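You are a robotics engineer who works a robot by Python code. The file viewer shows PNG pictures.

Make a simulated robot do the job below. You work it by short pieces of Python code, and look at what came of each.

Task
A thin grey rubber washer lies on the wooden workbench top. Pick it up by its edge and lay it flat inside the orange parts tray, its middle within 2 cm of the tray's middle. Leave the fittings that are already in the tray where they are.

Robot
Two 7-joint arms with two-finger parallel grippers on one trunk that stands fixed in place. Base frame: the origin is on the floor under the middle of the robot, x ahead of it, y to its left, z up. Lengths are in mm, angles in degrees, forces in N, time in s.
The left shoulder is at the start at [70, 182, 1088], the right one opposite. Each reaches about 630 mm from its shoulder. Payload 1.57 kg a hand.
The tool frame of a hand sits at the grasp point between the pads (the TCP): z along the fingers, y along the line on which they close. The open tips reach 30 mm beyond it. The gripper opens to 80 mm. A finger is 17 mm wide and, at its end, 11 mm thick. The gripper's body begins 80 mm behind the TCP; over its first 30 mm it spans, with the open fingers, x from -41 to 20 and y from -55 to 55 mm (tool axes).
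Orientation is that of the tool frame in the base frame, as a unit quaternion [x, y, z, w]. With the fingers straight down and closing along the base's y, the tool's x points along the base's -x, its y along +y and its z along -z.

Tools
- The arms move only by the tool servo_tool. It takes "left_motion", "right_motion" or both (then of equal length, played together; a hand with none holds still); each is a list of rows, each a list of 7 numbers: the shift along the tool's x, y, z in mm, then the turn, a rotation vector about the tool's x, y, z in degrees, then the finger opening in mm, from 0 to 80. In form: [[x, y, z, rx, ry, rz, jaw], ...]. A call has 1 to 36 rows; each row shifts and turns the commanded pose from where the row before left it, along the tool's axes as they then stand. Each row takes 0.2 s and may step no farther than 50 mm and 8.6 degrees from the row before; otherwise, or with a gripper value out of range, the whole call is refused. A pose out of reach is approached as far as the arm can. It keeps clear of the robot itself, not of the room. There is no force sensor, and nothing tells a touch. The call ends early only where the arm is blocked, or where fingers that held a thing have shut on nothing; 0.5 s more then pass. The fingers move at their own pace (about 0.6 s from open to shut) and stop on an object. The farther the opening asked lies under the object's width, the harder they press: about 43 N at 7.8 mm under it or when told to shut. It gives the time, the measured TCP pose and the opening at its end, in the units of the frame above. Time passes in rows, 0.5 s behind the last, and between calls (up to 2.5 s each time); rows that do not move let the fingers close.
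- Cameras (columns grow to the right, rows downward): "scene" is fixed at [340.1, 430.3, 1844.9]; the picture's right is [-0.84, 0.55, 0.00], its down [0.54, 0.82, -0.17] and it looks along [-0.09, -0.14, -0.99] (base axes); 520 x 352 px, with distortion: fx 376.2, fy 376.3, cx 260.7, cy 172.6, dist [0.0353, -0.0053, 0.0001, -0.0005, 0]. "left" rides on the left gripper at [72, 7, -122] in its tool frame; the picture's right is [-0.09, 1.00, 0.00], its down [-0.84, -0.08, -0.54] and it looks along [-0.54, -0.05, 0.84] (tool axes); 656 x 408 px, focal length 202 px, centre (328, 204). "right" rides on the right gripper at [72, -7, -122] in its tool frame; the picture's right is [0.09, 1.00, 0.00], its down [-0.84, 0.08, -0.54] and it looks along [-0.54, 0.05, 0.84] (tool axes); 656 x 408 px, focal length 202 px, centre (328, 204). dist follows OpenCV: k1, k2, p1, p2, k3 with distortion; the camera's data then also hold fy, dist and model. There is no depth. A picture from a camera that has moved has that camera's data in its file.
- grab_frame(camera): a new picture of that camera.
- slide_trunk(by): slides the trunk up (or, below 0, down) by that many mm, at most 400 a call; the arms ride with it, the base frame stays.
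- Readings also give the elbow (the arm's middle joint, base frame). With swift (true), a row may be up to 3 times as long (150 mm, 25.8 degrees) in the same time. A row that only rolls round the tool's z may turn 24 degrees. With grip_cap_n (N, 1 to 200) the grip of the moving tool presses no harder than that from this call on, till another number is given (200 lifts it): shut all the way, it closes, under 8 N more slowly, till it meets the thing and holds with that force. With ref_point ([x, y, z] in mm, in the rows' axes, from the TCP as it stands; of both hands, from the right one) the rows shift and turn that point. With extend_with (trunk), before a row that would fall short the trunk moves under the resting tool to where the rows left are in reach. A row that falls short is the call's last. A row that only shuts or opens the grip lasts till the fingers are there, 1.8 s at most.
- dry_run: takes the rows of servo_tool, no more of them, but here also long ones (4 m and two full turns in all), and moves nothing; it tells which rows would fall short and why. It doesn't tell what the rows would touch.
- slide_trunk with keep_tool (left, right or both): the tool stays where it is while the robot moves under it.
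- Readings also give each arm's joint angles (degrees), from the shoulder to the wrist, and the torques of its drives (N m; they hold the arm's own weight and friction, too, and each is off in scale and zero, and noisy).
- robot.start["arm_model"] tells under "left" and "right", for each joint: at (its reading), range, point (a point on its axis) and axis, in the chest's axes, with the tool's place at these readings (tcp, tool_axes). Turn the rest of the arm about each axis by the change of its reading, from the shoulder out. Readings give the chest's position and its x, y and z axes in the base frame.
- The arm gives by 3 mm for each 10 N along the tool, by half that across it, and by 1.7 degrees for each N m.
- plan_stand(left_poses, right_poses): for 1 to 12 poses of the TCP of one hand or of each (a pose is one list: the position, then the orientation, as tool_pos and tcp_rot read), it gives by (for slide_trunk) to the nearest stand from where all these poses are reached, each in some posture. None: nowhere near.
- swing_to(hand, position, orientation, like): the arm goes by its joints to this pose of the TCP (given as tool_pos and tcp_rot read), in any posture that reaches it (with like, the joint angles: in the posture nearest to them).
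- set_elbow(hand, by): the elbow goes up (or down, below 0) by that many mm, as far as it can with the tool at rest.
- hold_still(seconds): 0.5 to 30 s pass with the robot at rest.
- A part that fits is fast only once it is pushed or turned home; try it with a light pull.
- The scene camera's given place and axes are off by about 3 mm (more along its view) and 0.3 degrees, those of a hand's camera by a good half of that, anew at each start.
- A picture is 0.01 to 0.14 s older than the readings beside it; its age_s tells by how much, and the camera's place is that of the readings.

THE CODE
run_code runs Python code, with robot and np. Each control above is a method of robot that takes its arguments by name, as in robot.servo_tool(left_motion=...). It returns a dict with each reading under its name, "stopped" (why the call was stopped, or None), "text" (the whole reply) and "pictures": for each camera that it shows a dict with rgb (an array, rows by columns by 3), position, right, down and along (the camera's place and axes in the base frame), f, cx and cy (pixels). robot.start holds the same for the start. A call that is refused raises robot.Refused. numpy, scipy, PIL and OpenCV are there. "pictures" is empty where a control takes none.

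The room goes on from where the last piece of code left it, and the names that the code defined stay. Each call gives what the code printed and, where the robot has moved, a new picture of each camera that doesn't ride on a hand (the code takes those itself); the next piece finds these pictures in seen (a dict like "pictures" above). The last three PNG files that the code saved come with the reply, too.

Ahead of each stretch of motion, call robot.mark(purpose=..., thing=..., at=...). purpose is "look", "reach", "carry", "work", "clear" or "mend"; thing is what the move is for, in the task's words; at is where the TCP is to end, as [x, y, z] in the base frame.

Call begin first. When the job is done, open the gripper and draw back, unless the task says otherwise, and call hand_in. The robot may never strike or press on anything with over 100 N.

Request:
begin()

```text
The code runs in /workdir/runs/start0.
time_s: 0.0
left_tool_pos: [207.0, 256.6, 1160.7]
left_tcp_rot: [0.0, 1.0, -0.002, 0.0]
left_opening: 80.0
left_joint angles: [16.5, 143.8, 20.6, 92.8, -28.5, 115.1, -159.8]
left_joint torques: [1.61, 2.19, 1.29, -2.15, -0.03, 0.03, 0.02]
left_elbow: [40.1, 306.2, 1267.6]
right_tool_pos: [227.7, 29.1, 1147.3]
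right_tcp_rot: [0.0, 1.0, 0.0, -0.001]
right_opening: 80.2
right_joint angles: [139.3, -3.2, -73.2, 67.5, -44.8, 115.1, -90.9]
right_joint torques: [3.8, 2.49, 1.78, -1.46, 0.06, 0.01, -0.02]
right_elbow: [207.4, -146.7, 1255.8]
trunk travel left (down, up): [-726.0, 214.0]
chest position: [-0.7, 0.0, 1089.0]
chest axes: [[1.0, -0.0002, -0.0012], [0.0002, 1.0, -0.0015], [0.0012, 0.0015, 1.0]]
at 0 s; pictures: scene
```

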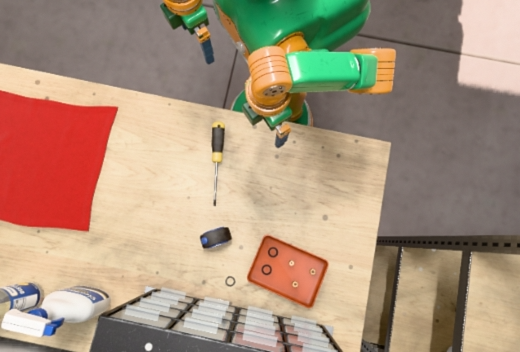

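```python
from PIL import Image
import cv2
print({k:v for k,v in robot.start.items() if k not in('pictures','text')})
P={}
for c in ['scene','left','right']:
    r=robot.grab_frame(camera=c)
    P[c]=r['pictures'][c]
    print(c,{k:v for k,v in P[c].items() if k!='rgb'})
    im=Image.fromarray(P[c]['rgb']); im.resize((im.width*2,im.height*2),Image.LANCZOS).save(c+'.png')
```

```text
{'stopped': None, 'time_s': 0.0, 'left_tool_pos': [207.0, 256.6, 1160.7], 'left_tcp_rot': [0.0, 1.0, -0.002, 0.0], 'left_opening': 80.0, 'left_joint angles': [16.5, 143.8, 20.6, 92.8, -28.5, 115.1, -159.8], 'left_joint torques': [1.61, 2.19, 1.29, -2.15, -0.03, 0.03, 0.02], 'left_elbow': [40.1, 306.2, 1267.6], 'right_tool_pos': [227.7, 29.1, 1147.3], 'right_tcp_rot': [0.0, 1.0, 0.0, -0.001], 'right_opening': 80.2, 'right_joint angles': [139.3, -3.2, -73.2, 67.5, -44.8, 115.1, -90.9], 'right_joint torques': [3.8, 2.49, 1.78, -1.46, 0.06, 0.01, -0.02], 'right_elbow': [207.4, -146.7, 1255.8], 'trunk travel left (down, up)': [-726.0, 214.0], 'chest position': [-0.7, 0.0, 1089.0], 'chest axes': [[1.0, -0.0002, -0.0012], [0.0002, 1.0, -0.0015], [0.0012, 0.0015, 1.0]], 'arm_model': {'left': {'at': [16.46, 143.82, 20.56, 92.83, -28.46, 115.14, -159.83], 'range': [[-66.0, 170.0], [-23.0, 147.0], [-147.0, 147.0], [2.0, 144.0], [-164.0, 164.0], [-115.0, 115.0], [-172.0, 172.0]], 'point': [[68.7, 128.1, 0.1], [68.7, 180.4, 0.2], [53.7, 219.0, 50.9], [37.4, 302.7, 179.8], [87.9, 295.4, 225.1], [204.3, 252.5, 283.4], [204.4, 252.6, 228.4]], 'axis': [[0.0, -1.0, -0.0015], [0.9587, -0.0004, 0.2844], [0.2296, -0.5892, -0.7747], [0.4938, 0.7564, -0.4289], [-0.849, 0.3129, -0.4257], [0.3446, 0.9387, 0.0026], [-0.0018, -0.0021, 1.0]], 'slides': [False, False, False, False, False, False, False], 'tcp': [204.7, 252.9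, 73.4], 'tool_axes': [[-1.0, -0.0002, -0.0018], [-0.0002, 1.0, 0.0021], [0.0018, 0.0021, -1.0]]}, 'right': {'at': [139.28, -3.22, -73.23, 67.49, -44.77, 115.14, -90.92], 'range': [[-66.0, 170.0], [-23.0, 147.0], [-147.0, 147.0], [2.0, 144.0], [-164.0, 164.0], [-115.0, 115.0], [-172.0, 172.0]], 'point': [[68.7, -131.4, -0.3], [68.7, -183.7, -0.4], [111.3, -180.1, 49.2], [205.1, -150.3, 168.4], [221.7, -99.0, 210.3], [223.7, 24.9, 268.9], [223.7, 25.1, 213.9]], 'axis': [[0.0, -1.0, -0.0015], [0.7586, 0.001, -0.6515], [0.6505, 0.055, 0.7575], [-0.7158, -0.289, 0.6356], [0.0145, 0.904, 0.4274], [-0.9999, 0.0167, -0.0014], [0.0015, 0.0027, -1.0]], 'slides': [False, False, False, False, False, False, False], 'tcp': [224.0, 25.5, 58.9], 'tool_axes': [[-1.0, 0.0007, -0.0015], [0.0007, 1.0, 0.0027], [0.0015, 0.0027, -1.0]]}}}
scene {'position': array([ 340.1,  430.3, 1844.9]), 'right': array([-0.8355,  0.5494,  0.    ]), 'down': array([ 0.5417,  0.8238, -0.1671]), 'along': array([-0.0918, -0.1396, -0.9859]), 'f': 376.2, 'cx': 260.7, 'cy': 172.6, 'fy': 376.3, 'dist': array([ 0.0353, -0.0053,  0.0001, -0.0005,  0.    ]), 'model': 'radial', 'age_s': 0.035}
left {'position': array([ 135.4,  264. , 1282.8]), 'right': array([0.0917, 0.9958, 0.0011]), 'down': array([ 0.8368, -0.0776,  0.542 ]), 'along': array([ 0.5397, -0.0489, -0.8405]), 'f': 201.9, 'cx': 328.0, 'cy': 204.0, 'age_s': 0.04}
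right {'position': array([ 155.4,   23. , 1267.5]), 'right': array([-8.970e-02,  9.959e-01,  2.000e-04]), 'down': array([0.8379, 0.0753, 0.5406]), 'along': array([ 0.5384,  0.0486, -0.8413]), 'f': 201.9, 'cx': 328.0, 'cy': 204.0, 'age_s': 0.035}
at 0 s; pictures: scene.png, left.png, right.png
```

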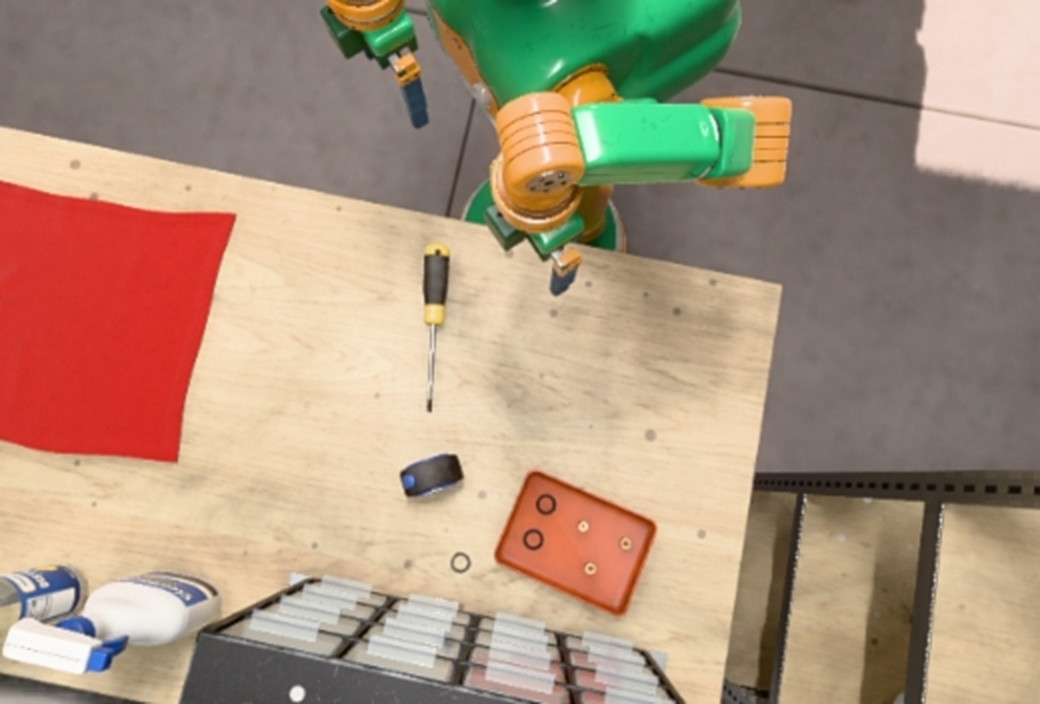

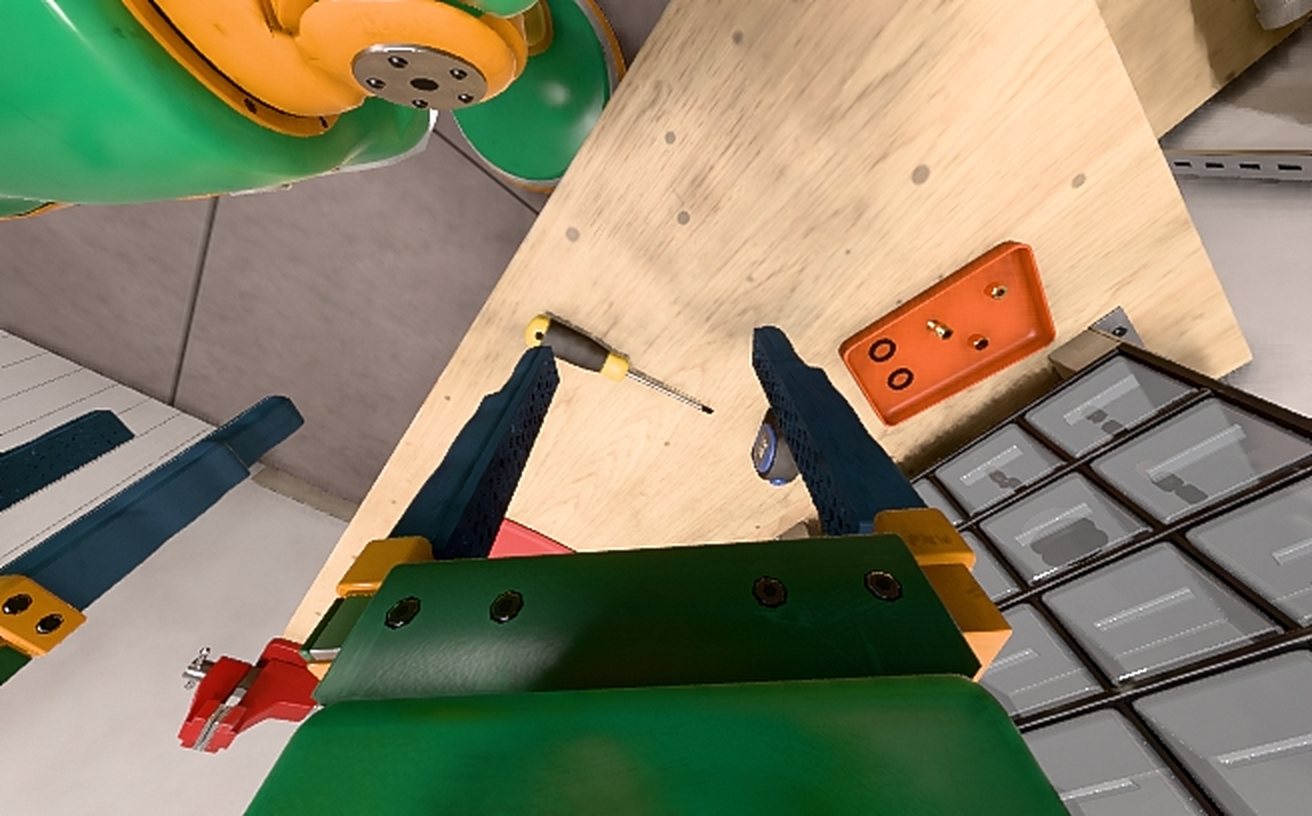

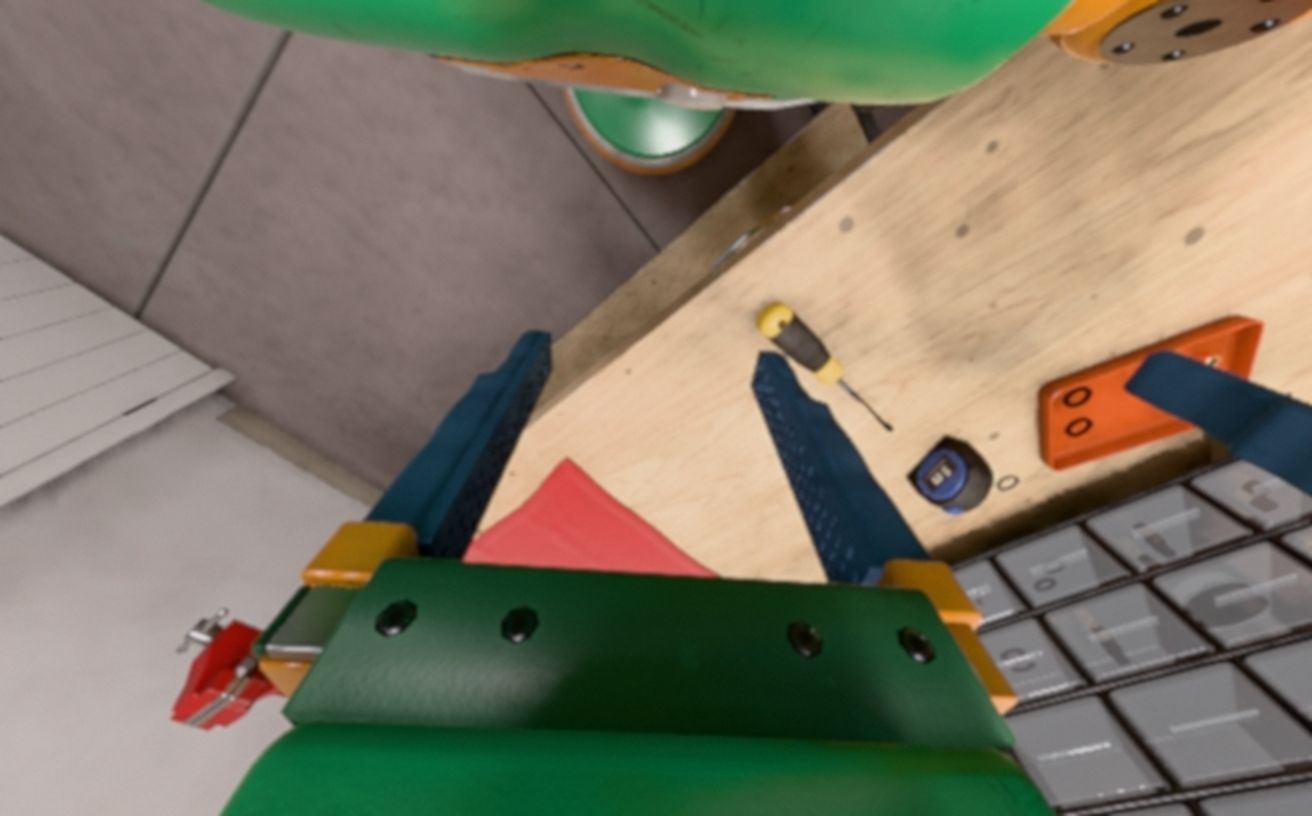

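```python
from scipy.spatial.transform import Rotation as Rot
def ray(p,u,v):
    if 'dist' in p:
        K=np.array([[p['f'],0,p['cx']],[0,p['fy'],p['cy']],[0,0,1]])
        x,y=cv2.undistortPoints(np.array([[[u,v]]],float),K,np.array(p['dist']))[0,0]
    else: x,y=(u-p['cx'])/p['f'],(v-p['cy'])/p['f']
    d=p['along']+x*p['right']+y*p['down']
    return np.array(p['position']),d/np.linalg.norm(d)
def proj(p,X):
    X=np.atleast_2d(X)-p['position']
    c=np.stack([X@p['right'],X@p['down'],X@p['along']],1)
    K=np.array([[p['f'],0,p['cx']],[0,p.get('fy',p['f']),p['cy']],[0,0,1]])
    return cv2.projectPoints(c,np.zeros(3),np.zeros(3),K,np.array(p.get('dist',np.zeros(5))))[0][:,0]
def tri(*rs):
    A=0;b=0
    for o,d in rs:
        M=np.eye(3)-np.outer(d,d);A=A+M;b=b+M@o
    X=np.linalg.solve(A,b)
    return X.round(1),[round(np.linalg.norm(np.cross(X-o,d)),1) for o,d in rs]
def onz(p,u,v,z):
    o,d=ray(p,u,v);return o+d*(z-o[2])/d[2]
def crop(p,u0,v0,u1,v1,s,name):
    Image.fromarray(p['rgb'][v0:v1,u0:u1]).resize(((u1-u0)*s,(v1-v0)*s),Image.BICUBIC).save(name)
def h(c,U,V): return ray(P[c],(U-.5)/2,(V-.5)/2)
print('knot1',tri(h('scene',650,435),h('left',920,174),h('right',1194,235)))
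print('knot2',tri(h('scene',554,313),h('left',683,217),h('right',962,231)))
print('knot3',tri(h('scene',701,534),h('left',1078,180)))
print('ring',tri(h('scene',460,562),h('right',1008,483)))
print('o1',tri(h('scene',546,504),h('left',881,349),h('right',1077,397)))
print('o2',tri(h('scene',533,539),h('left',900,378),h('right',1078,427)))
print('tip',tri(h('scene',429,410),h('left',713,411),h('right',891,430)))
crop(P['scene'],180,210,350,352,7,'a.png')
crop(P['left'],400,100,560,230,7,'b.png')
crop(P['right'],440,150,656,300,6,'c.png')
```

```text
knot1 (array([176.4, 479.1, 900.2]), [np.float64(4.3), np.float64(3.4), np.float64(2.1)])
knot2 (array([190.6, 283.7, 898.9]), [np.float64(3.5), np.float64(3.3), np.float64(1.7)])
knot3 (array([193.4, 613.1, 893.8]), [np.float64(3.5), np.float64(3.5)])
ring (array([458.5, 477.9, 904. ]), [np.float64(1.8), np.float64(1.8)])
o1 (array([332.5, 478.3, 904.1]), [np.float64(3.3), np.float64(4.2), np.float64(2.8)])
o2 (array([368.7, 504.6, 904.3]), [np.float64(3.5), np.float64(4.1), np.float64(2.5)])
tip (array([392. , 303.7, 903.4]), [np.float64(3.2), np.float64(3.4), np.float64(1.7)])
at 0 s; pictures: a.png, b.png, c.png
```

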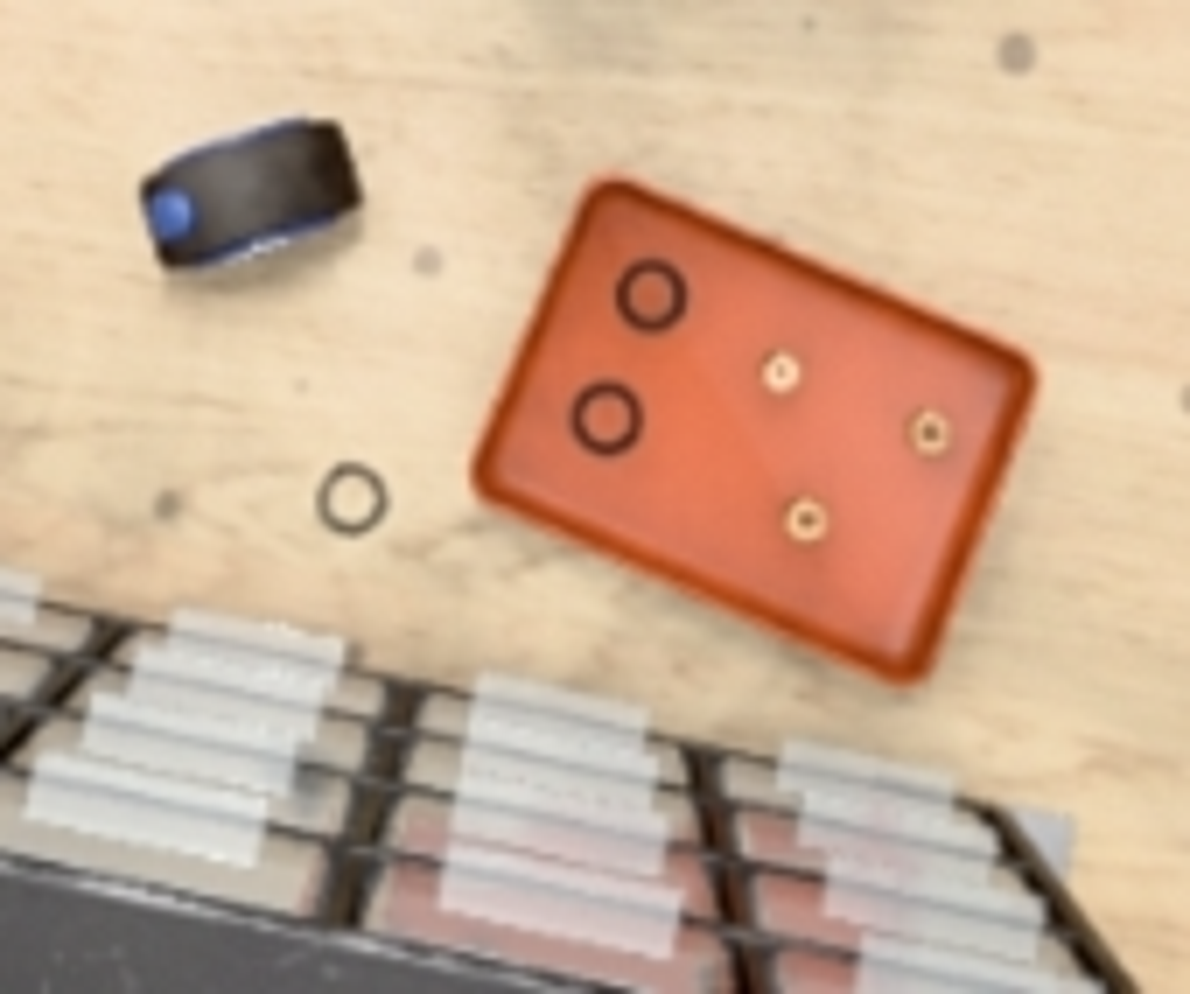

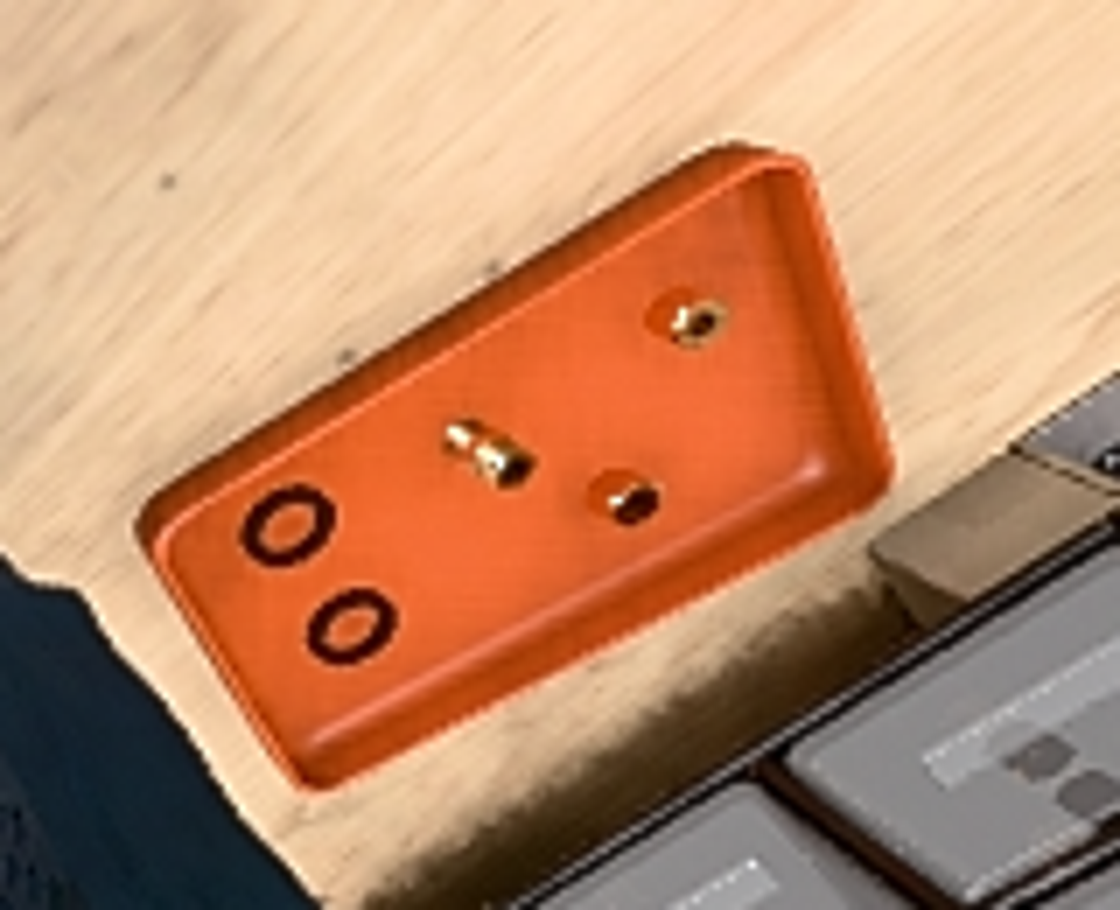

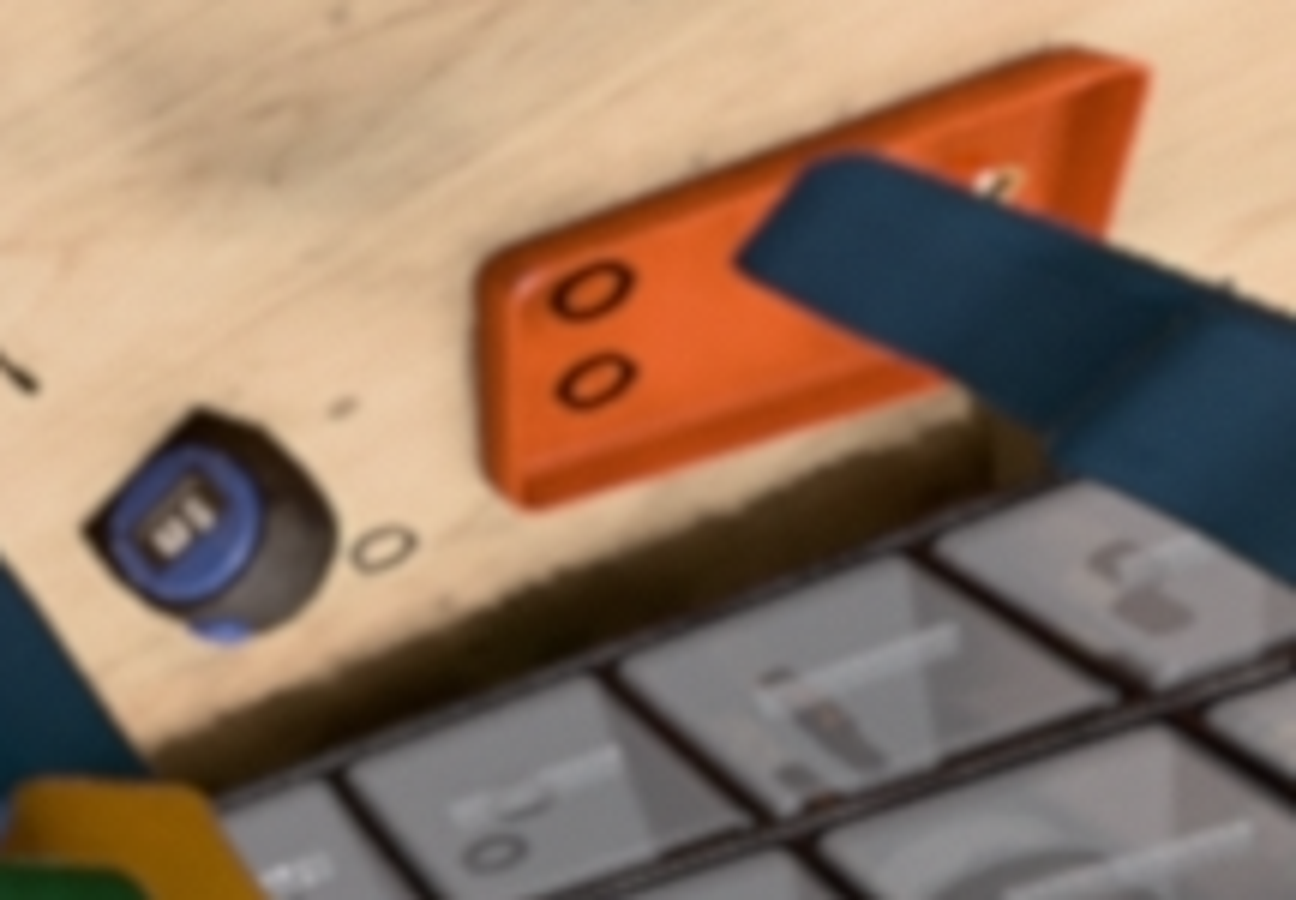

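```python
def ca(U,V): return ray(P['scene'],180+(U+.5)/7-.5,210+(V+.5)/7-.5)
def cb(U,V): return ray(P['left'],400+(U+.5)/7-.5,100+(V+.5)/7-.5)
def cc(U,V): return ray(P['right'],440+(U+.5)/6-.5,150+(V+.5)/6-.5)
print('cab corner',tri(ca(990,805),h('left',1122,347),cc(1080,470)))
print('div1',tri(ca(695,742),cb(765,760),cc(915,545)))
print('div2',tri(ca(405,680),h('left',925,475),cc(610,665)))
print('div3',tri(ca(115,622),cc(340,775)))
print('tray rim',tri(ca(603,172),cb(150,537)),tri(ca(470,487),cb(305,795),cc(525,515)),tri(ca(920,693),cb(897,487)),tri(ca(1042,360),cb(803,150),cc(1152,62)))
print('tape top',tri(ca(170,212),cc(222,632),h('left',778,481)))
print('fit',tri(ca(780,371),cb(512,467)),tri(ca(806,520),cb(640,503)),tri(ca(929,431),cb(703,323)))
crop(P['scene'],80,265,360,352,5,'a.png')
crop(P['left'],430,150,656,408,5,'b.png')
crop(P['right'],450,210,656,408,6,'c.png')
```

```text
cab corner (array([344.3, 668.4, 939. ]), [np.float64(10.8), np.float64(18.5), np.float64(28.8)])
div1 (array([398.1, 602.2, 949.7]), [np.float64(4.9), np.float64(5.2), np.float64(2.1)])
div2 (array([466.8, 533.2, 950.1]), [np.float64(3.5), np.float64(3.1), np.float64(3.5)])
div3 (array([536.4, 466.1, 953.6]), [np.float64(2.0), np.float64(2.0)])
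tray rim (array([325.9, 433.5, 911.8]), [np.float64(1.4), np.float64(1.4)]) (array([419.9, 496. , 920.3]), [np.float64(2.7), np.float64(3.7), np.float64(3.0)]) (array([329.9, 636.6, 914.4]), [np.float64(3.4), np.float64(3.4)]) (array([233.7, 568. , 924.5]), [np.float64(3.4), np.float64(3.7), np.float64(1.2)])
tape top (array([450.9, 366.9, 961.2]), [np.float64(3.7), np.float64(2.6), np.float64(3.6)])
fit (array([310.8, 523.5, 920.3]), [np.float64(3.2), np.float64(3.2)]) (array([330.6, 570.4, 909.8]), [np.float64(3.5), np.float64(3.5)]) (array([278.6, 568.9, 910.7]), [np.float64(3.4), np.float64(3.4)])
at 0 s; pictures: a.png, b.png, c.png
```

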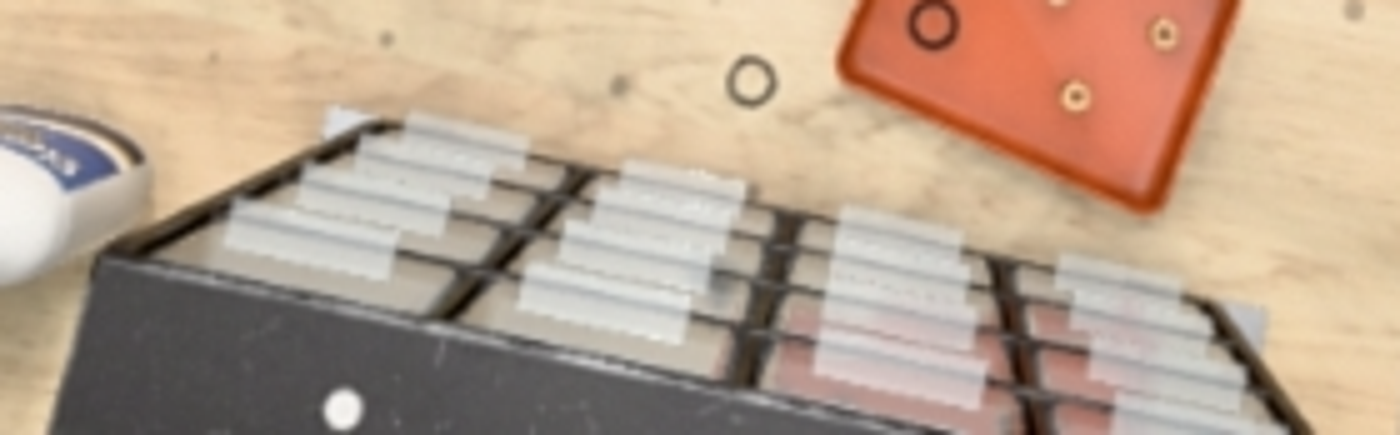

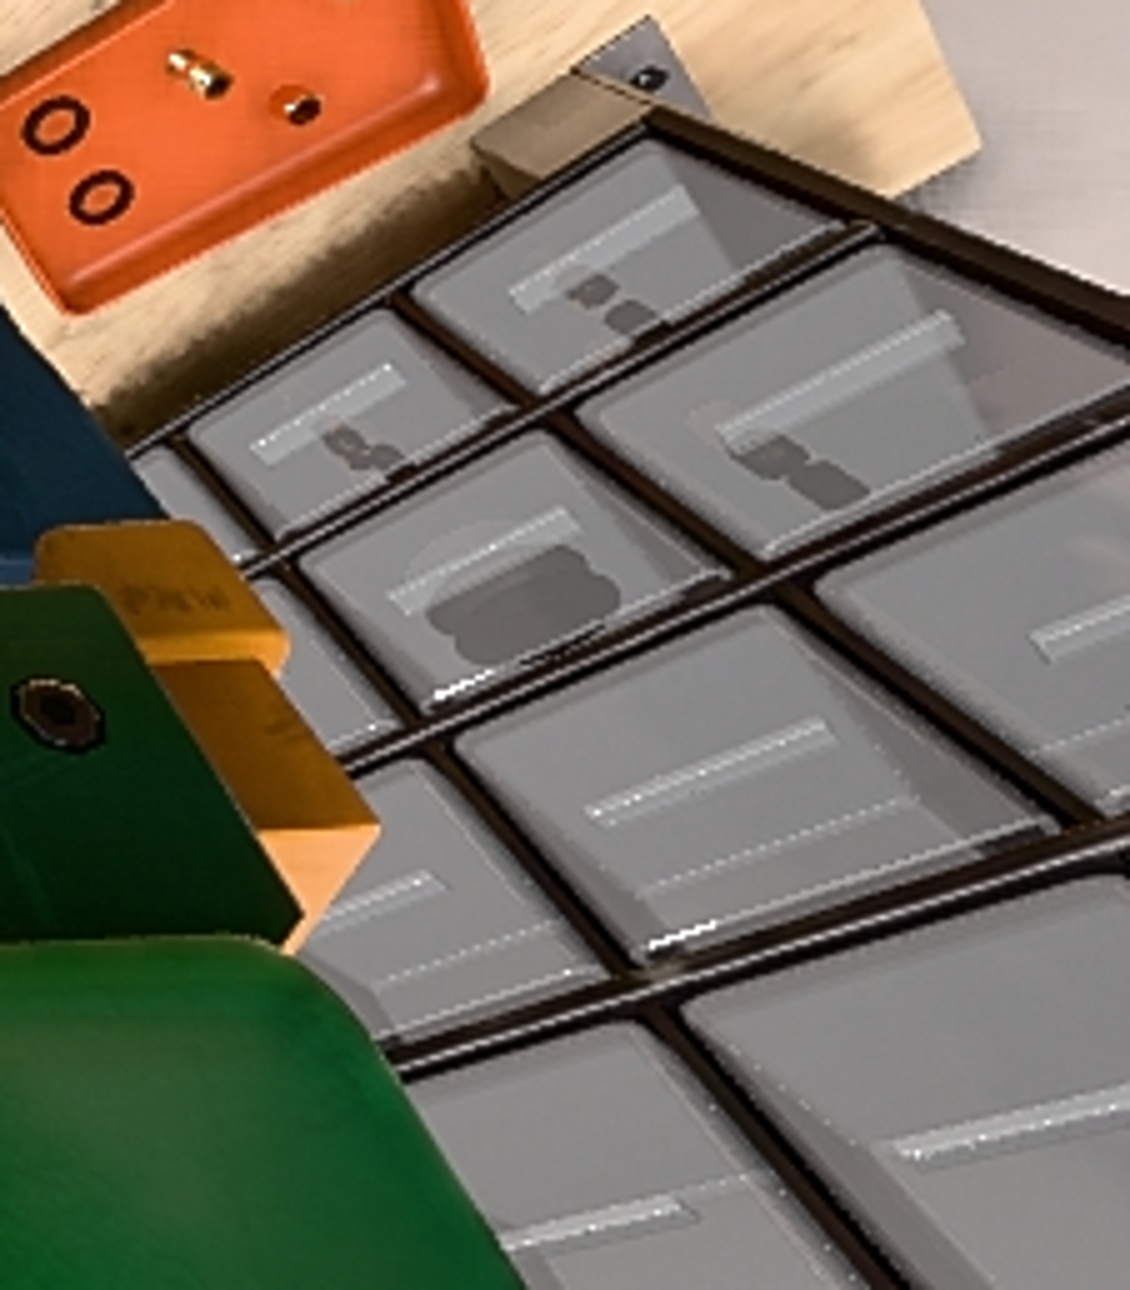

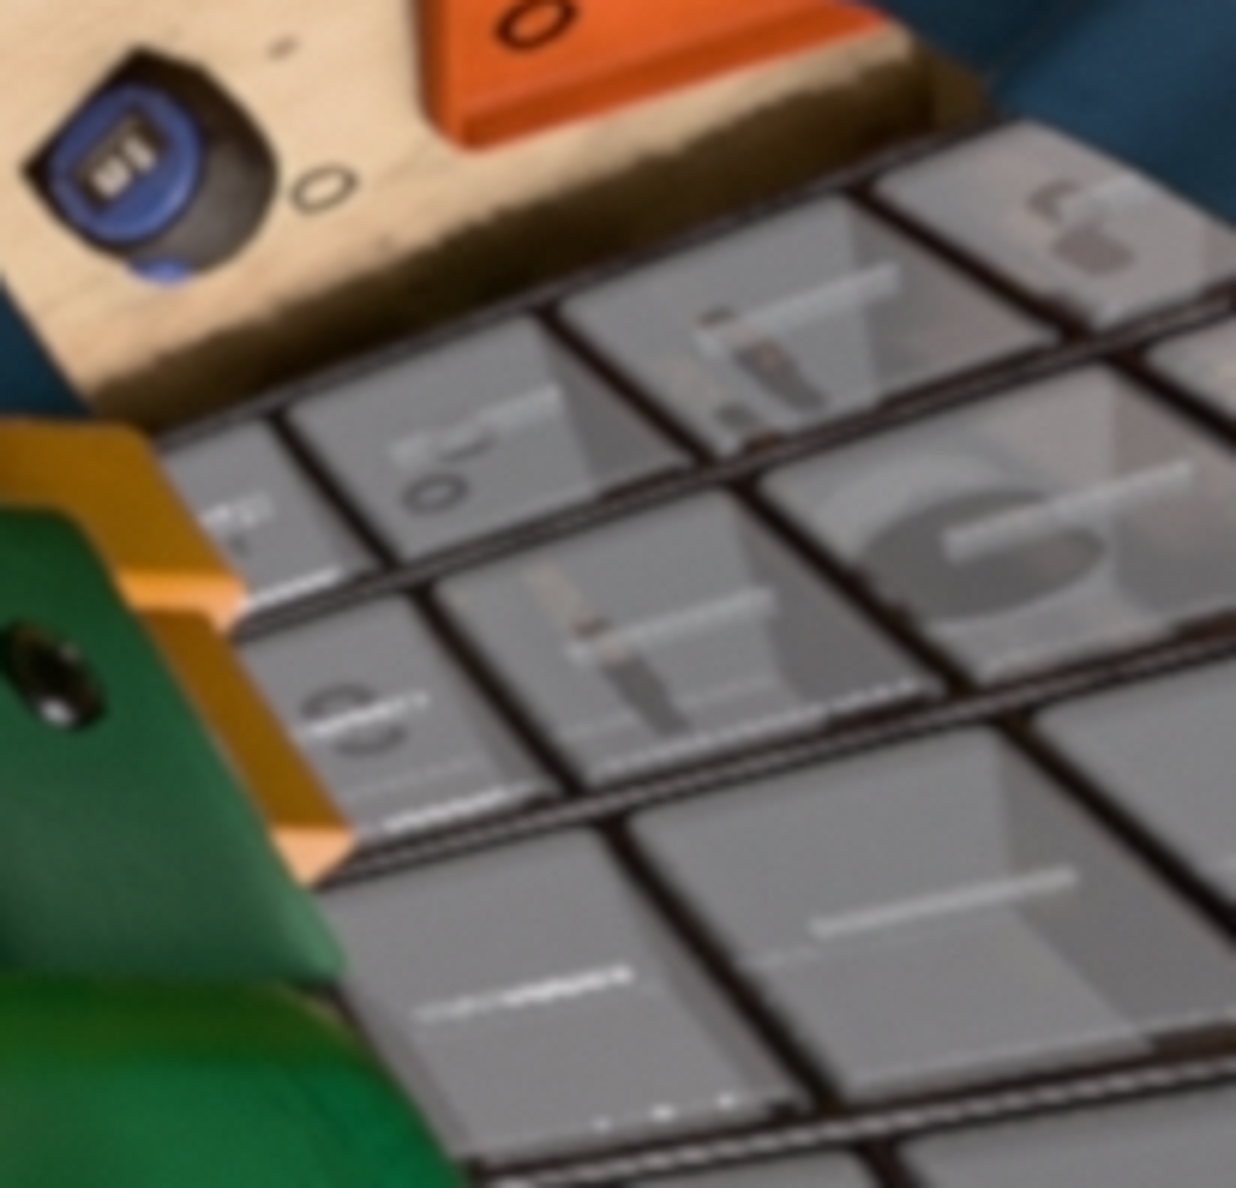

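```python
n=np.array([.702,.712,0]);n/=np.linalg.norm(n)
def onplane(r,nn,dd):
    o,d=r;return o+d*(dd-nn@o)/(nn@d)
print('cab top',onplane(ray(P['scene'],100,316.6),n,708))
def a2(U,V): return ray(P['scene'],80+(U+.5)/5-.5,265+(V+.5)/5-.5)
def b2(U,V): return ray(P['left'],430+(U+.5)/5-.5,150+(V+.5)/5-.5)
def c2(U,V): return ray(P['right'],450+(U+.5)/6-.5,210+(V+.5)/6-.5)
for t in [tri(a2(842,207),b2(250,445),c2(695,325)),tri(a2(963,230),b2(390,367),c2(890,265)),tri(a2(625,160),c2(392,445)),tri(a2(746,180),c2(555,388)),tri(b2(585,812),c2(413,1012)),tri(b2(388,598),c2(945,540)),tri(b2(563,510),c2(1188,465))]:
    print(t,t[0]@n)
crop(P['left'],0,180,170,300,7,'a.png')
crop(P['left'],180,150,480,290,4,'b.png')
crop(P['scene'],140,0,330,160,6,'c.png')
```

```text
cab top [ 606.74487657  396.03354358 1244.51287692]
(array([442.2, 541.9, 981. ]), [np.float64(3.7), np.float64(2.1), np.float64(2.4)]) 696.3449449913516
(array([403.7, 578. , 984.8]), [np.float64(3.0), np.float64(3.0), np.float64(1.6)]) 695.0209781610199
(array([511.4, 472.1, 985.2]), [np.float64(2.4), np.float64(2.4)]) 695.2256039454934
(array([472.1, 507.6, 987.3]), [np.float64(1.5), np.float64(1.5)]) 692.9127125028095
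(array([ 404. ,  376.3, 1173.7]), [np.float64(97.8), np.float64(97.8)]) 551.6031063705799
(array([ 440.8,  540. , 1058.4]), [np.float64(2.6), np.float64(2.6)]) 694.0090506501199
(array([ 402.7,  579. , 1058. ]), [np.float64(2.4), np.float64(2.4)]) 695.0309794212582
at 0 s; pictures: a.png, b.png, c.png
```

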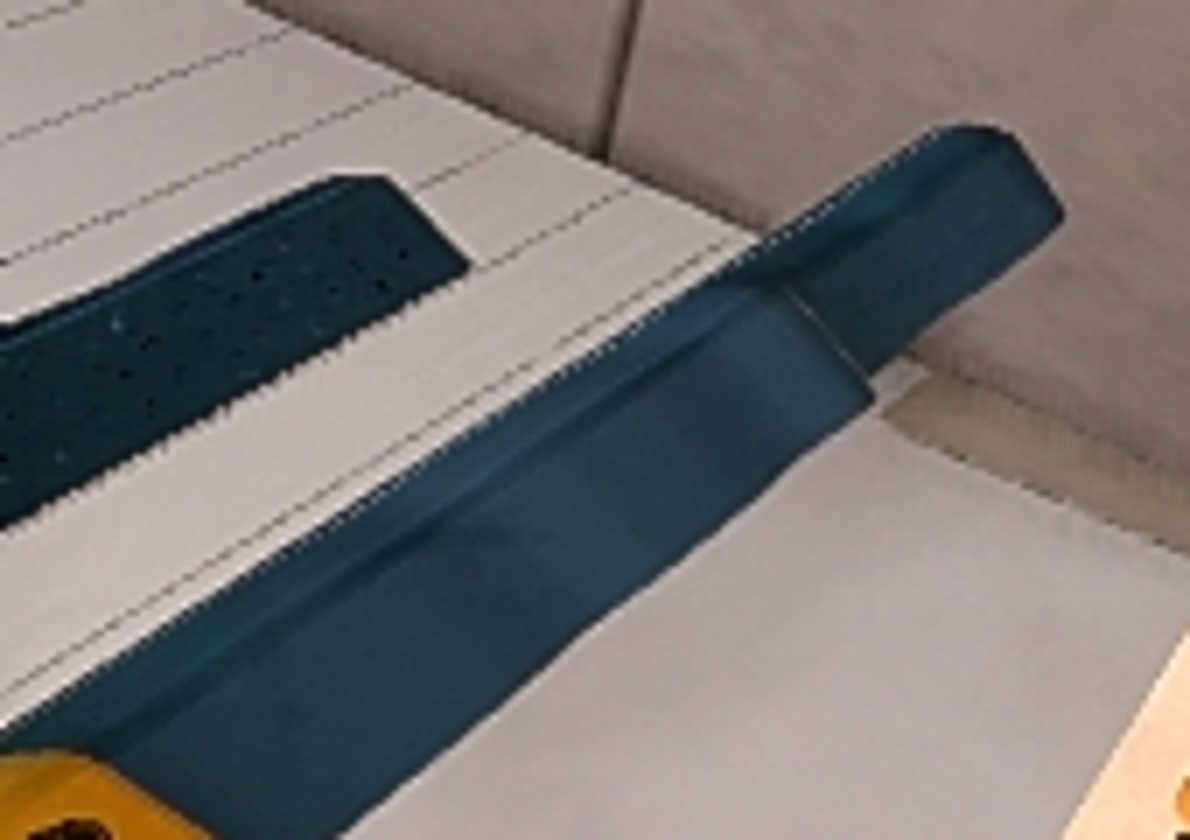

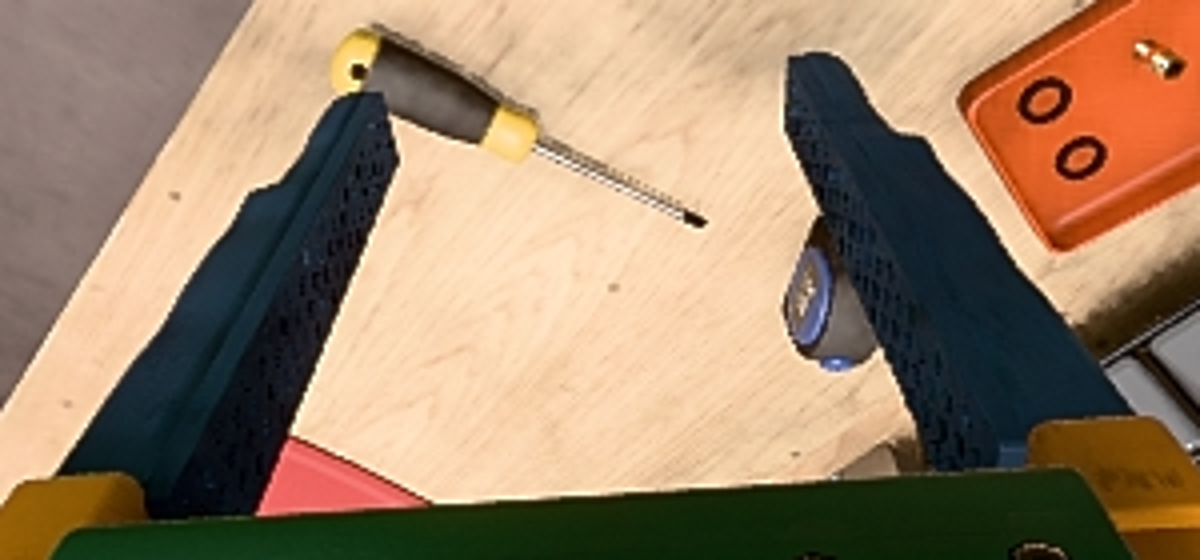

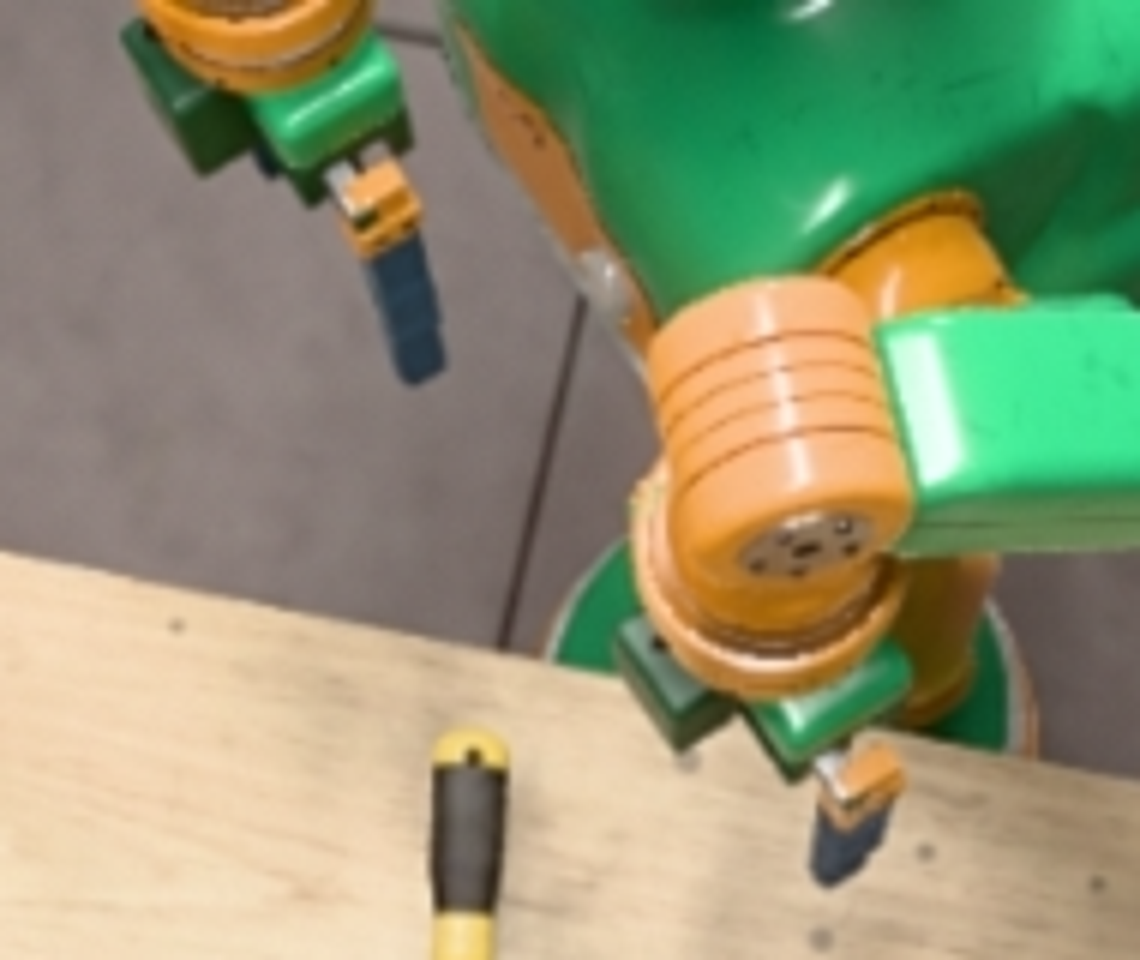

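```python
S=robot.start
def pose(r,hd='left'): return np.array(r[hd+'_tool_pos']),Rot.from_quat(r[hd+'_tcp_rot']).as_matrix()
def intool(r,hd,st=S):
    p,R=pose(st,hd);return R.T@(r[0]-p),R.T@r[1]
def s3(U,V): return ray(P['scene'],140+(U+.5)/6-.5,(V+.5)/6-.5)
for a,b in [((680,752),(205,178)),((668,712),(172,100)),((793,782),(310,208)),((618,640),(122,38))]:
    print(tri(intool(s3(*a),'left'),intool(s3(*b),'right')))
def l3(U,V): return intool(ray(P['left'],180+(U+.5)/4-.5,150+(V+.5)/4-.5),'left')
ey=np.array([0,1.,0])
for uv in [(382,93),(399,160),(300,420)]: print(onplane(l3(*uv),ey,-40))
for uv in [(789,57),(785,130),(910,400)]: print(onplane(l3(*uv),ey,40))
def l4(U,V): return intool(ray(P['left'],(U+.5)/7-.5,180+(V+.5)/7-.5),'right')
for uv in [(385,177),(470,266),(0,528)]: print(onplane(l4(*uv),ey,-40))
for uv in [(829,55),(345,95)]: print(onplane(l3(*uv),np.array([0,0,1.]),30))
# wrist ring
for uv in [(632,520),(902,590),(770,698)]: print(onplane(intool(s3(*uv),'left'),np.array([0,0,1.]),-155))
for uv in [(805,548),(745,300)]: print(onplane(intool(s3(*uv),'left'),np.array([0,0,1.]),-210))
```

```text
(array([-42.2,  12.4, -76.1]), [np.float64(0.7), np.float64(0.7)])
(array([ -43.1,   11.2, -113.7]), [np.float64(2.0), np.float64(2.0)])
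(array([-20.7,  36.7, -74.9]), [np.float64(0.4), np.float64(0.4)])
(array([ -44.3,  -12.4, -114. ]), [np.float64(1.1), np.float64(1.1)])
[  9.90475106 -40.          25.53890209]
[ -5.22752246 -40.          25.55646402]
[ -7.00427485 -40.         -44.56517425]
[ 9.67261124 40.         26.13437447]
[-6.58867187 40.         27.04270243]
[ -5.85601287  40.         -49.57967582]
[  9.82583177 -40.          29.65588025]
[ -5.46641589 -40.          29.38859756]
[ -5.6619297  -40.         -20.66081407]
[ 7.7348068  48.76837916 30.        ]
[  8.31503668 -49.01551793  30.        ]
[ -32.08960023  -23.05616938 -155.        ]
[  13.54473823   28.5029786  -155.        ]
[ -28.76857833   33.65273822 -155.        ]
[ -14.1589654    23.48354535 -210.        ]
[   6.8865668   -32.49227787 -210.        ]
at 0 s; pictures: none, as the robot has not moved
```

```python
from scipy.spatial.transform import Slerp
R0=np.diag([-1.,1,-1])
def ori(yaw,tilt): return Rot.from_euler('z',yaw,degrees=True).as_matrix()@Rot.from_euler('y',-tilt,degrees=True).as_matrix()@R0
def rows_from(p,R,poses):
    out=[]
    for q,Q,j in poses:
        out.append([*map(float,R.T@(q-p)),*map(float,Rot.from_matrix(R.T@Q).as_rotvec(degrees=True)),float(j)]);p,R=q,Q
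    return out
def line(p,R,q,Q,j0,j1,N):
    sl=Slerp([0,1],Rot.from_matrix([R,Q]));o=[]
    for i in range(1,N+1):
        t=i/N;s=t*t*(3-2*t);o.append((p+(q-p)*s,sl(s).as_matrix(),j0+(j1-j0)*s))
    return o
def show(r): print({k:v for k,v in r.items() if k.startswith('left') or k in('stopped','time_s','chest position')})
Rg=ori(45,12);print(Rg)
W=np.array([458.5,478,901]);off=np.array([4.,0,30])
G=W-Rg@off; pre=G-Rg[:,2]*75
p,R=pose(S)
rows=rows_from(p,R,line(p,R,pre,Rg,80,40,14))
print(G,pre)
print(robot.dry_run(left_motion=rows+[[0,0,75,0,0,0,40]])['text'])
Rp=ori(60,12);T=np.array([338,537,904])-Rp@off
print(robot.plan_stand(left_poses=[[*G,*Rot.from_matrix(Rg).as_quat()],[*T,*Rot.from_matrix(Rp).as_quat()]])['text'])
```

```text
[[-0.6916548  -0.70710678  0.14701577]
 [-0.6916548   0.70710678  0.14701577]
 [-0.20791169  0.         -0.9781476 ]]
[456.85614621 476.35614621 931.17607479] [ 445.82996373  465.32996373 1004.53714484]
left hand would fall short: row 12, 13, 14, 15 (row 12: joint 7 at its end (1 is at the shoulder); short by 15.0 mm and 2.0 degrees; no clear posture reaches the last pose from here; it does with the tool turned by [11.0, -11.0, 0.0] degrees about the base axes; with extend_with the robot looks for a place from which the rows are in reach)
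by: None
at 0 s; pictures: scene
```

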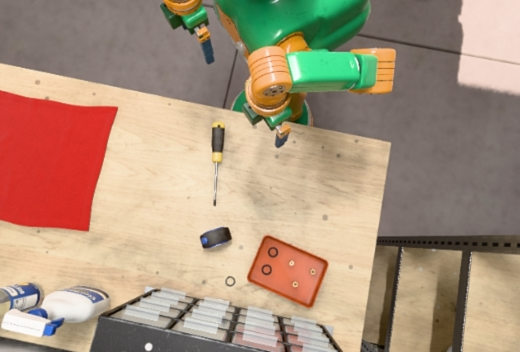

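```python
from scipy.optimize import least_squares
M=S['arm_model']['left'];at=np.array(M['at']);rg=np.array(M['range']);pts=np.array(M['point']);ax=np.array(M['axis']);ax/=np.linalg.norm(ax,axis=1)[:,None]
Cp=np.array(S['chest position']);CR=np.array(S['chest axes']).T
def fk(q,dz=0):
    R=np.eye(3);t=np.zeros(3);J=[]
    Rs=Rot.from_rotvec(ax*np.radians(q-at)[:,None]).as_matrix()
    for i in range(7):
        J.append(R@pts[i]+t)
        t=t+R@(pts[i]-Rs[i]@pts[i]);R=R@Rs[i]
    o=Cp+[0,0,dz]
    return CR@(R@np.array(M['tcp'])+t)+o,CR@R@np.array(M['tool_axes']).T,np.array(J)@CR.T+o
print(fk(at)[:2])
def ik(p,R,q0,dz=0,m=3):
    def f(q):
        a,B,_=fk(q,dz);return np.r_[a-p,3*Rot.from_matrix(B.T@R).as_rotvec(degrees=True),.01*(q-q0)]
    s=least_squares(f,np.clip(q0,rg[:,0]+m+.1,rg[:,1]-m-.1),bounds=(rg[:,0]+m,rg[:,1]-m))
    return s.x,np.linalg.norm(s.fun[:6])
print(np.linalg.norm(pts[3]-pts[1]),np.linalg.norm(pts[5]-pts[3]))
for yaw in(15,30,45,60):
  for tilt in(12,16,20,25,30):
    Q=Rot.from_rotvec(np.radians(tilt)*np.array([.712,-.702,0])).as_matrix()@ori(yaw,0)
    g=W-Q@off
    q,e=ik(g,Q,at,dz=40)
    print(yaw,tilt,round(e,1),q.round(0),np.linalg.norm((g-210*Q[:,2])[:2]-[68,180.4]).round())
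```

```text
(array([ 204.13866,  252.96916, 1161.77501]), array([[-1.00000220e+00,  2.52000000e-06,  6.00420000e-04],
       [-2.70000000e-06,  1.00000319e+00,  5.99640000e-04],
       [-5.99700000e-04,  6.00240000e-04, -1.00000531e+00]]))
219.52936022318292 202.7525832141233
15 12 34.2 [ -63.  129.   30.   53.  -66.   56. -169.] 445.0
15 16 23.9 [ -63.  129.   30.   54.  -67.   54. -169.] 429.0
15 20 13.5 [ -63.  129.   29.   54.  -68.   52. -169.] 413.0
15 25 0.7 [ -63.  128.   28.   55.  -69.   49. -169.] 394.0
15 30 0.0 [ -54.  134.    7.   66.  -64.   35. -161.] 376.0
30 12 26.4 [ -63.  135.   14.   45.  -42.   54. -169.] 446.0
30 16 16.4 [ -63.  136.   12.   45.  -41.   51. -169.] 429.0
30 20 6.5 [ -63.  137.    9.   46.  -39.   49. -169.] 414.0
30 25 0.0 [ -60.  136.   10.   54.  -49.   43. -161.] 394.0
30 30 0.0 [ -54.  135.    4.   66.  -60.   34. -147.] 376.0
45 12 24.9 [ -63.  140.   -0.   42.  -22.   52. -163.] 446.0
45 16 15.3 [ -63.  140.    0.   44.  -24.   50. -162.] 429.0
45 20 5.9 [ -63.  141.    0.   45.  -26.   47. -160.] 414.0
45 25 0.0 [ -59.  136.    8.   54.  -46.   42. -147.] 394.0
45 30 0.0 [ -54.  137.    1.   66.  -55.   32. -134.] 376.0
60 12 24.7 [ -63.  140.   -0.   42.  -22.   52. -149.] 445.0
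60 16 15.1 [ -63.  140.   -0.   44.  -24.   50. -147.] 429.0
60 20 5.7 [ -63.  141.    0.   45.  -26.   47. -145.] 413.0
60 25 0.0 [ -59.  137.    5.   54.  -42.   41. -134.] 394.0
60 30 0.0 [ -53.  140.   -4.   66.  -48.   29. -123.] 376.0
at 0 s; pictures: none, as the robot has not moved
```

```python
off=np.array([6.,0,30])
for dz in(-40,-20,0,20,40):
  for tilt in(19,20,21,22,24):
    Q=ori(41,tilt);g=W-Q@off
    q,e=ik(g-[3,3.6,-1],Q,at,dz=dz,m=2)
    print(dz,tilt,round(e,1),q.round(0))
for tilt in(19,20,21,22,23,24,26):
    Q=ori(42,tilt);g=W-Q@off;pr=g-75*Q[:,2]
    rows=rows_from(p,R,line(p,R,pr,Q,80,40,14))
    print(tilt,robot.dry_run(left_motion=rows+[[0,0,26,0,0,0,40]]*3)['text'])
```

```text
-40 19 0.7 [ -64.  141.   12.   21.  -31.   73. -170.]
-40 20 0.0 [ -60.  140.   14.   29.  -36.   69. -167.]
-40 21 0.0 [ -56.  139.   13.   35.  -39.   65. -164.]
-40 22 0.0 [ -53.  138.   12.   40.  -41.   63. -162.]
-40 24 0.0 [ -48.  137.   10.   48.  -45.   58. -157.]
-20 19 0.0 [ -64.  139.   15.   27.  -35.   68. -167.]
-20 20 0.0 [ -60.  138.   14.   34.  -37.   64. -165.]
-20 21 0.0 [ -57.  137.   12.   39.  -40.   61. -162.]
-20 22 0.0 [ -54.  137.   11.   44.  -42.   58. -160.]
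-20 24 0.0 [ -50.  136.    9.   51.  -46.   54. -156.]
0 19 0.0 [ -64.  139.   10.   32.  -31.   62. -167.]
0 20 0.0 [ -61.  137.   13.   37.  -38.   60. -163.]
0 21 0.0 [ -58.  137.   12.   42.  -40.   57. -161.]
0 22 0.0 [ -56.  136.   11.   46.  -42.   55. -159.]
0 24 0.0 [ -52.  135.    9.   53.  -46.   50. -154.]
20 19 1.4 [ -64.  141.    0.   37.  -21.   56. -168.]
20 20 0.0 [ -63.  137.   13.   39.  -38.   56. -162.]
20 21 0.0 [ -61.  136.   12.   44.  -40.   53. -160.]
20 22 0.0 [ -59.  136.   11.   47.  -42.   51. -158.]
20 24 0.0 [ -55.  135.    9.   54.  -46.   46. -154.]
40 19 4.3 [ -64.  140.    0.   42.  -22.   49. -167.]
40 20 1.8 [ -64.  140.    0.   43.  -23.   49. -166.]
40 21 0.0 [ -64.  136.   11.   44.  -37.   50. -161.]
40 22 0.0 [ -62.  135.   11.   48.  -41.   48. -158.]
40 24 0.0 [ -59.  135.    9.   54.  -45.   43. -153.]
19 every row is in reach
20 every row is in reach
21 every row is in reach
22 every row is in reach
23 every row is in reach
24 every row is in reach
26 every row is in reach
at 0 s; pictures: scene
```

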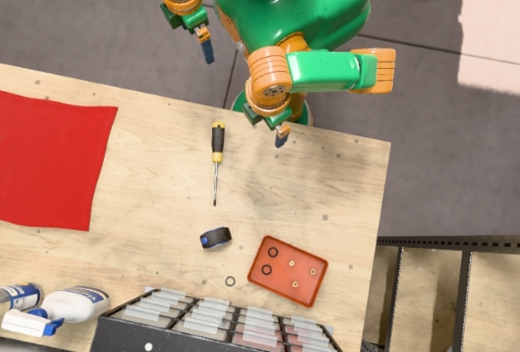

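```python
Rg=ori(43,21);G=W-Rg@off;pre=G-75*Rg[:,2]
robot.mark(purpose='reach',thing='grey rubber washer',at=G.round(1).tolist())
r1=robot.servo_tool(left_motion=rows_from(p,R,line(p,R,pre,Rg,80,38,14)))
show(r1);print(pre,Rot.from_matrix(Rg).as_quat())
g=robot.grab_frame(camera='left');L1=g['pictures']['left'];show(g);print({k:v for k,v in L1.items() if k!='rgb'})
crop(L1,0,0,656,408,2,'a.png')
```

```text
{'stopped': None, 'time_s': 4.1, 'left_tool_pos': [434.2, 455.2, 1003.1], 'left_tcp_rot': [-0.358, 0.915, 0.069, 0.174], 'left_opening': 36.8, 'left_joint angles': [-38.7, 133.0, 17.8, 56.0, -58.4, 68.4, -148.5], 'left_joint torques': [5.34, 3.52, 1.85, -2.41, -0.16, -0.22, 0.02], 'left_elbow': [181.4, 336.1, 1194.6], "left joints allow a turn about the tool's z of": [20.0, -330.0], 'chest position': [1.8, 2.7, 1087.7]}
[ 435.07682373  456.15753476 1001.17615248] [-0.36036413  0.91483764  0.06678954  0.16955513]
{'stopped': None}
{'position': array([ 348.7,  385.7, 1090.3]), 'right': array([-0.6127,  0.7896,  0.033 ]), 'down': array([0.4785, 0.3374, 0.8107]), 'along': array([ 0.6291,  0.5126, -0.5845]), 'f': 201.9, 'cx': 328.0, 'cy': 204.0, 'age_s': 0.03}
at 4 s; pictures: scene, a.png
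```

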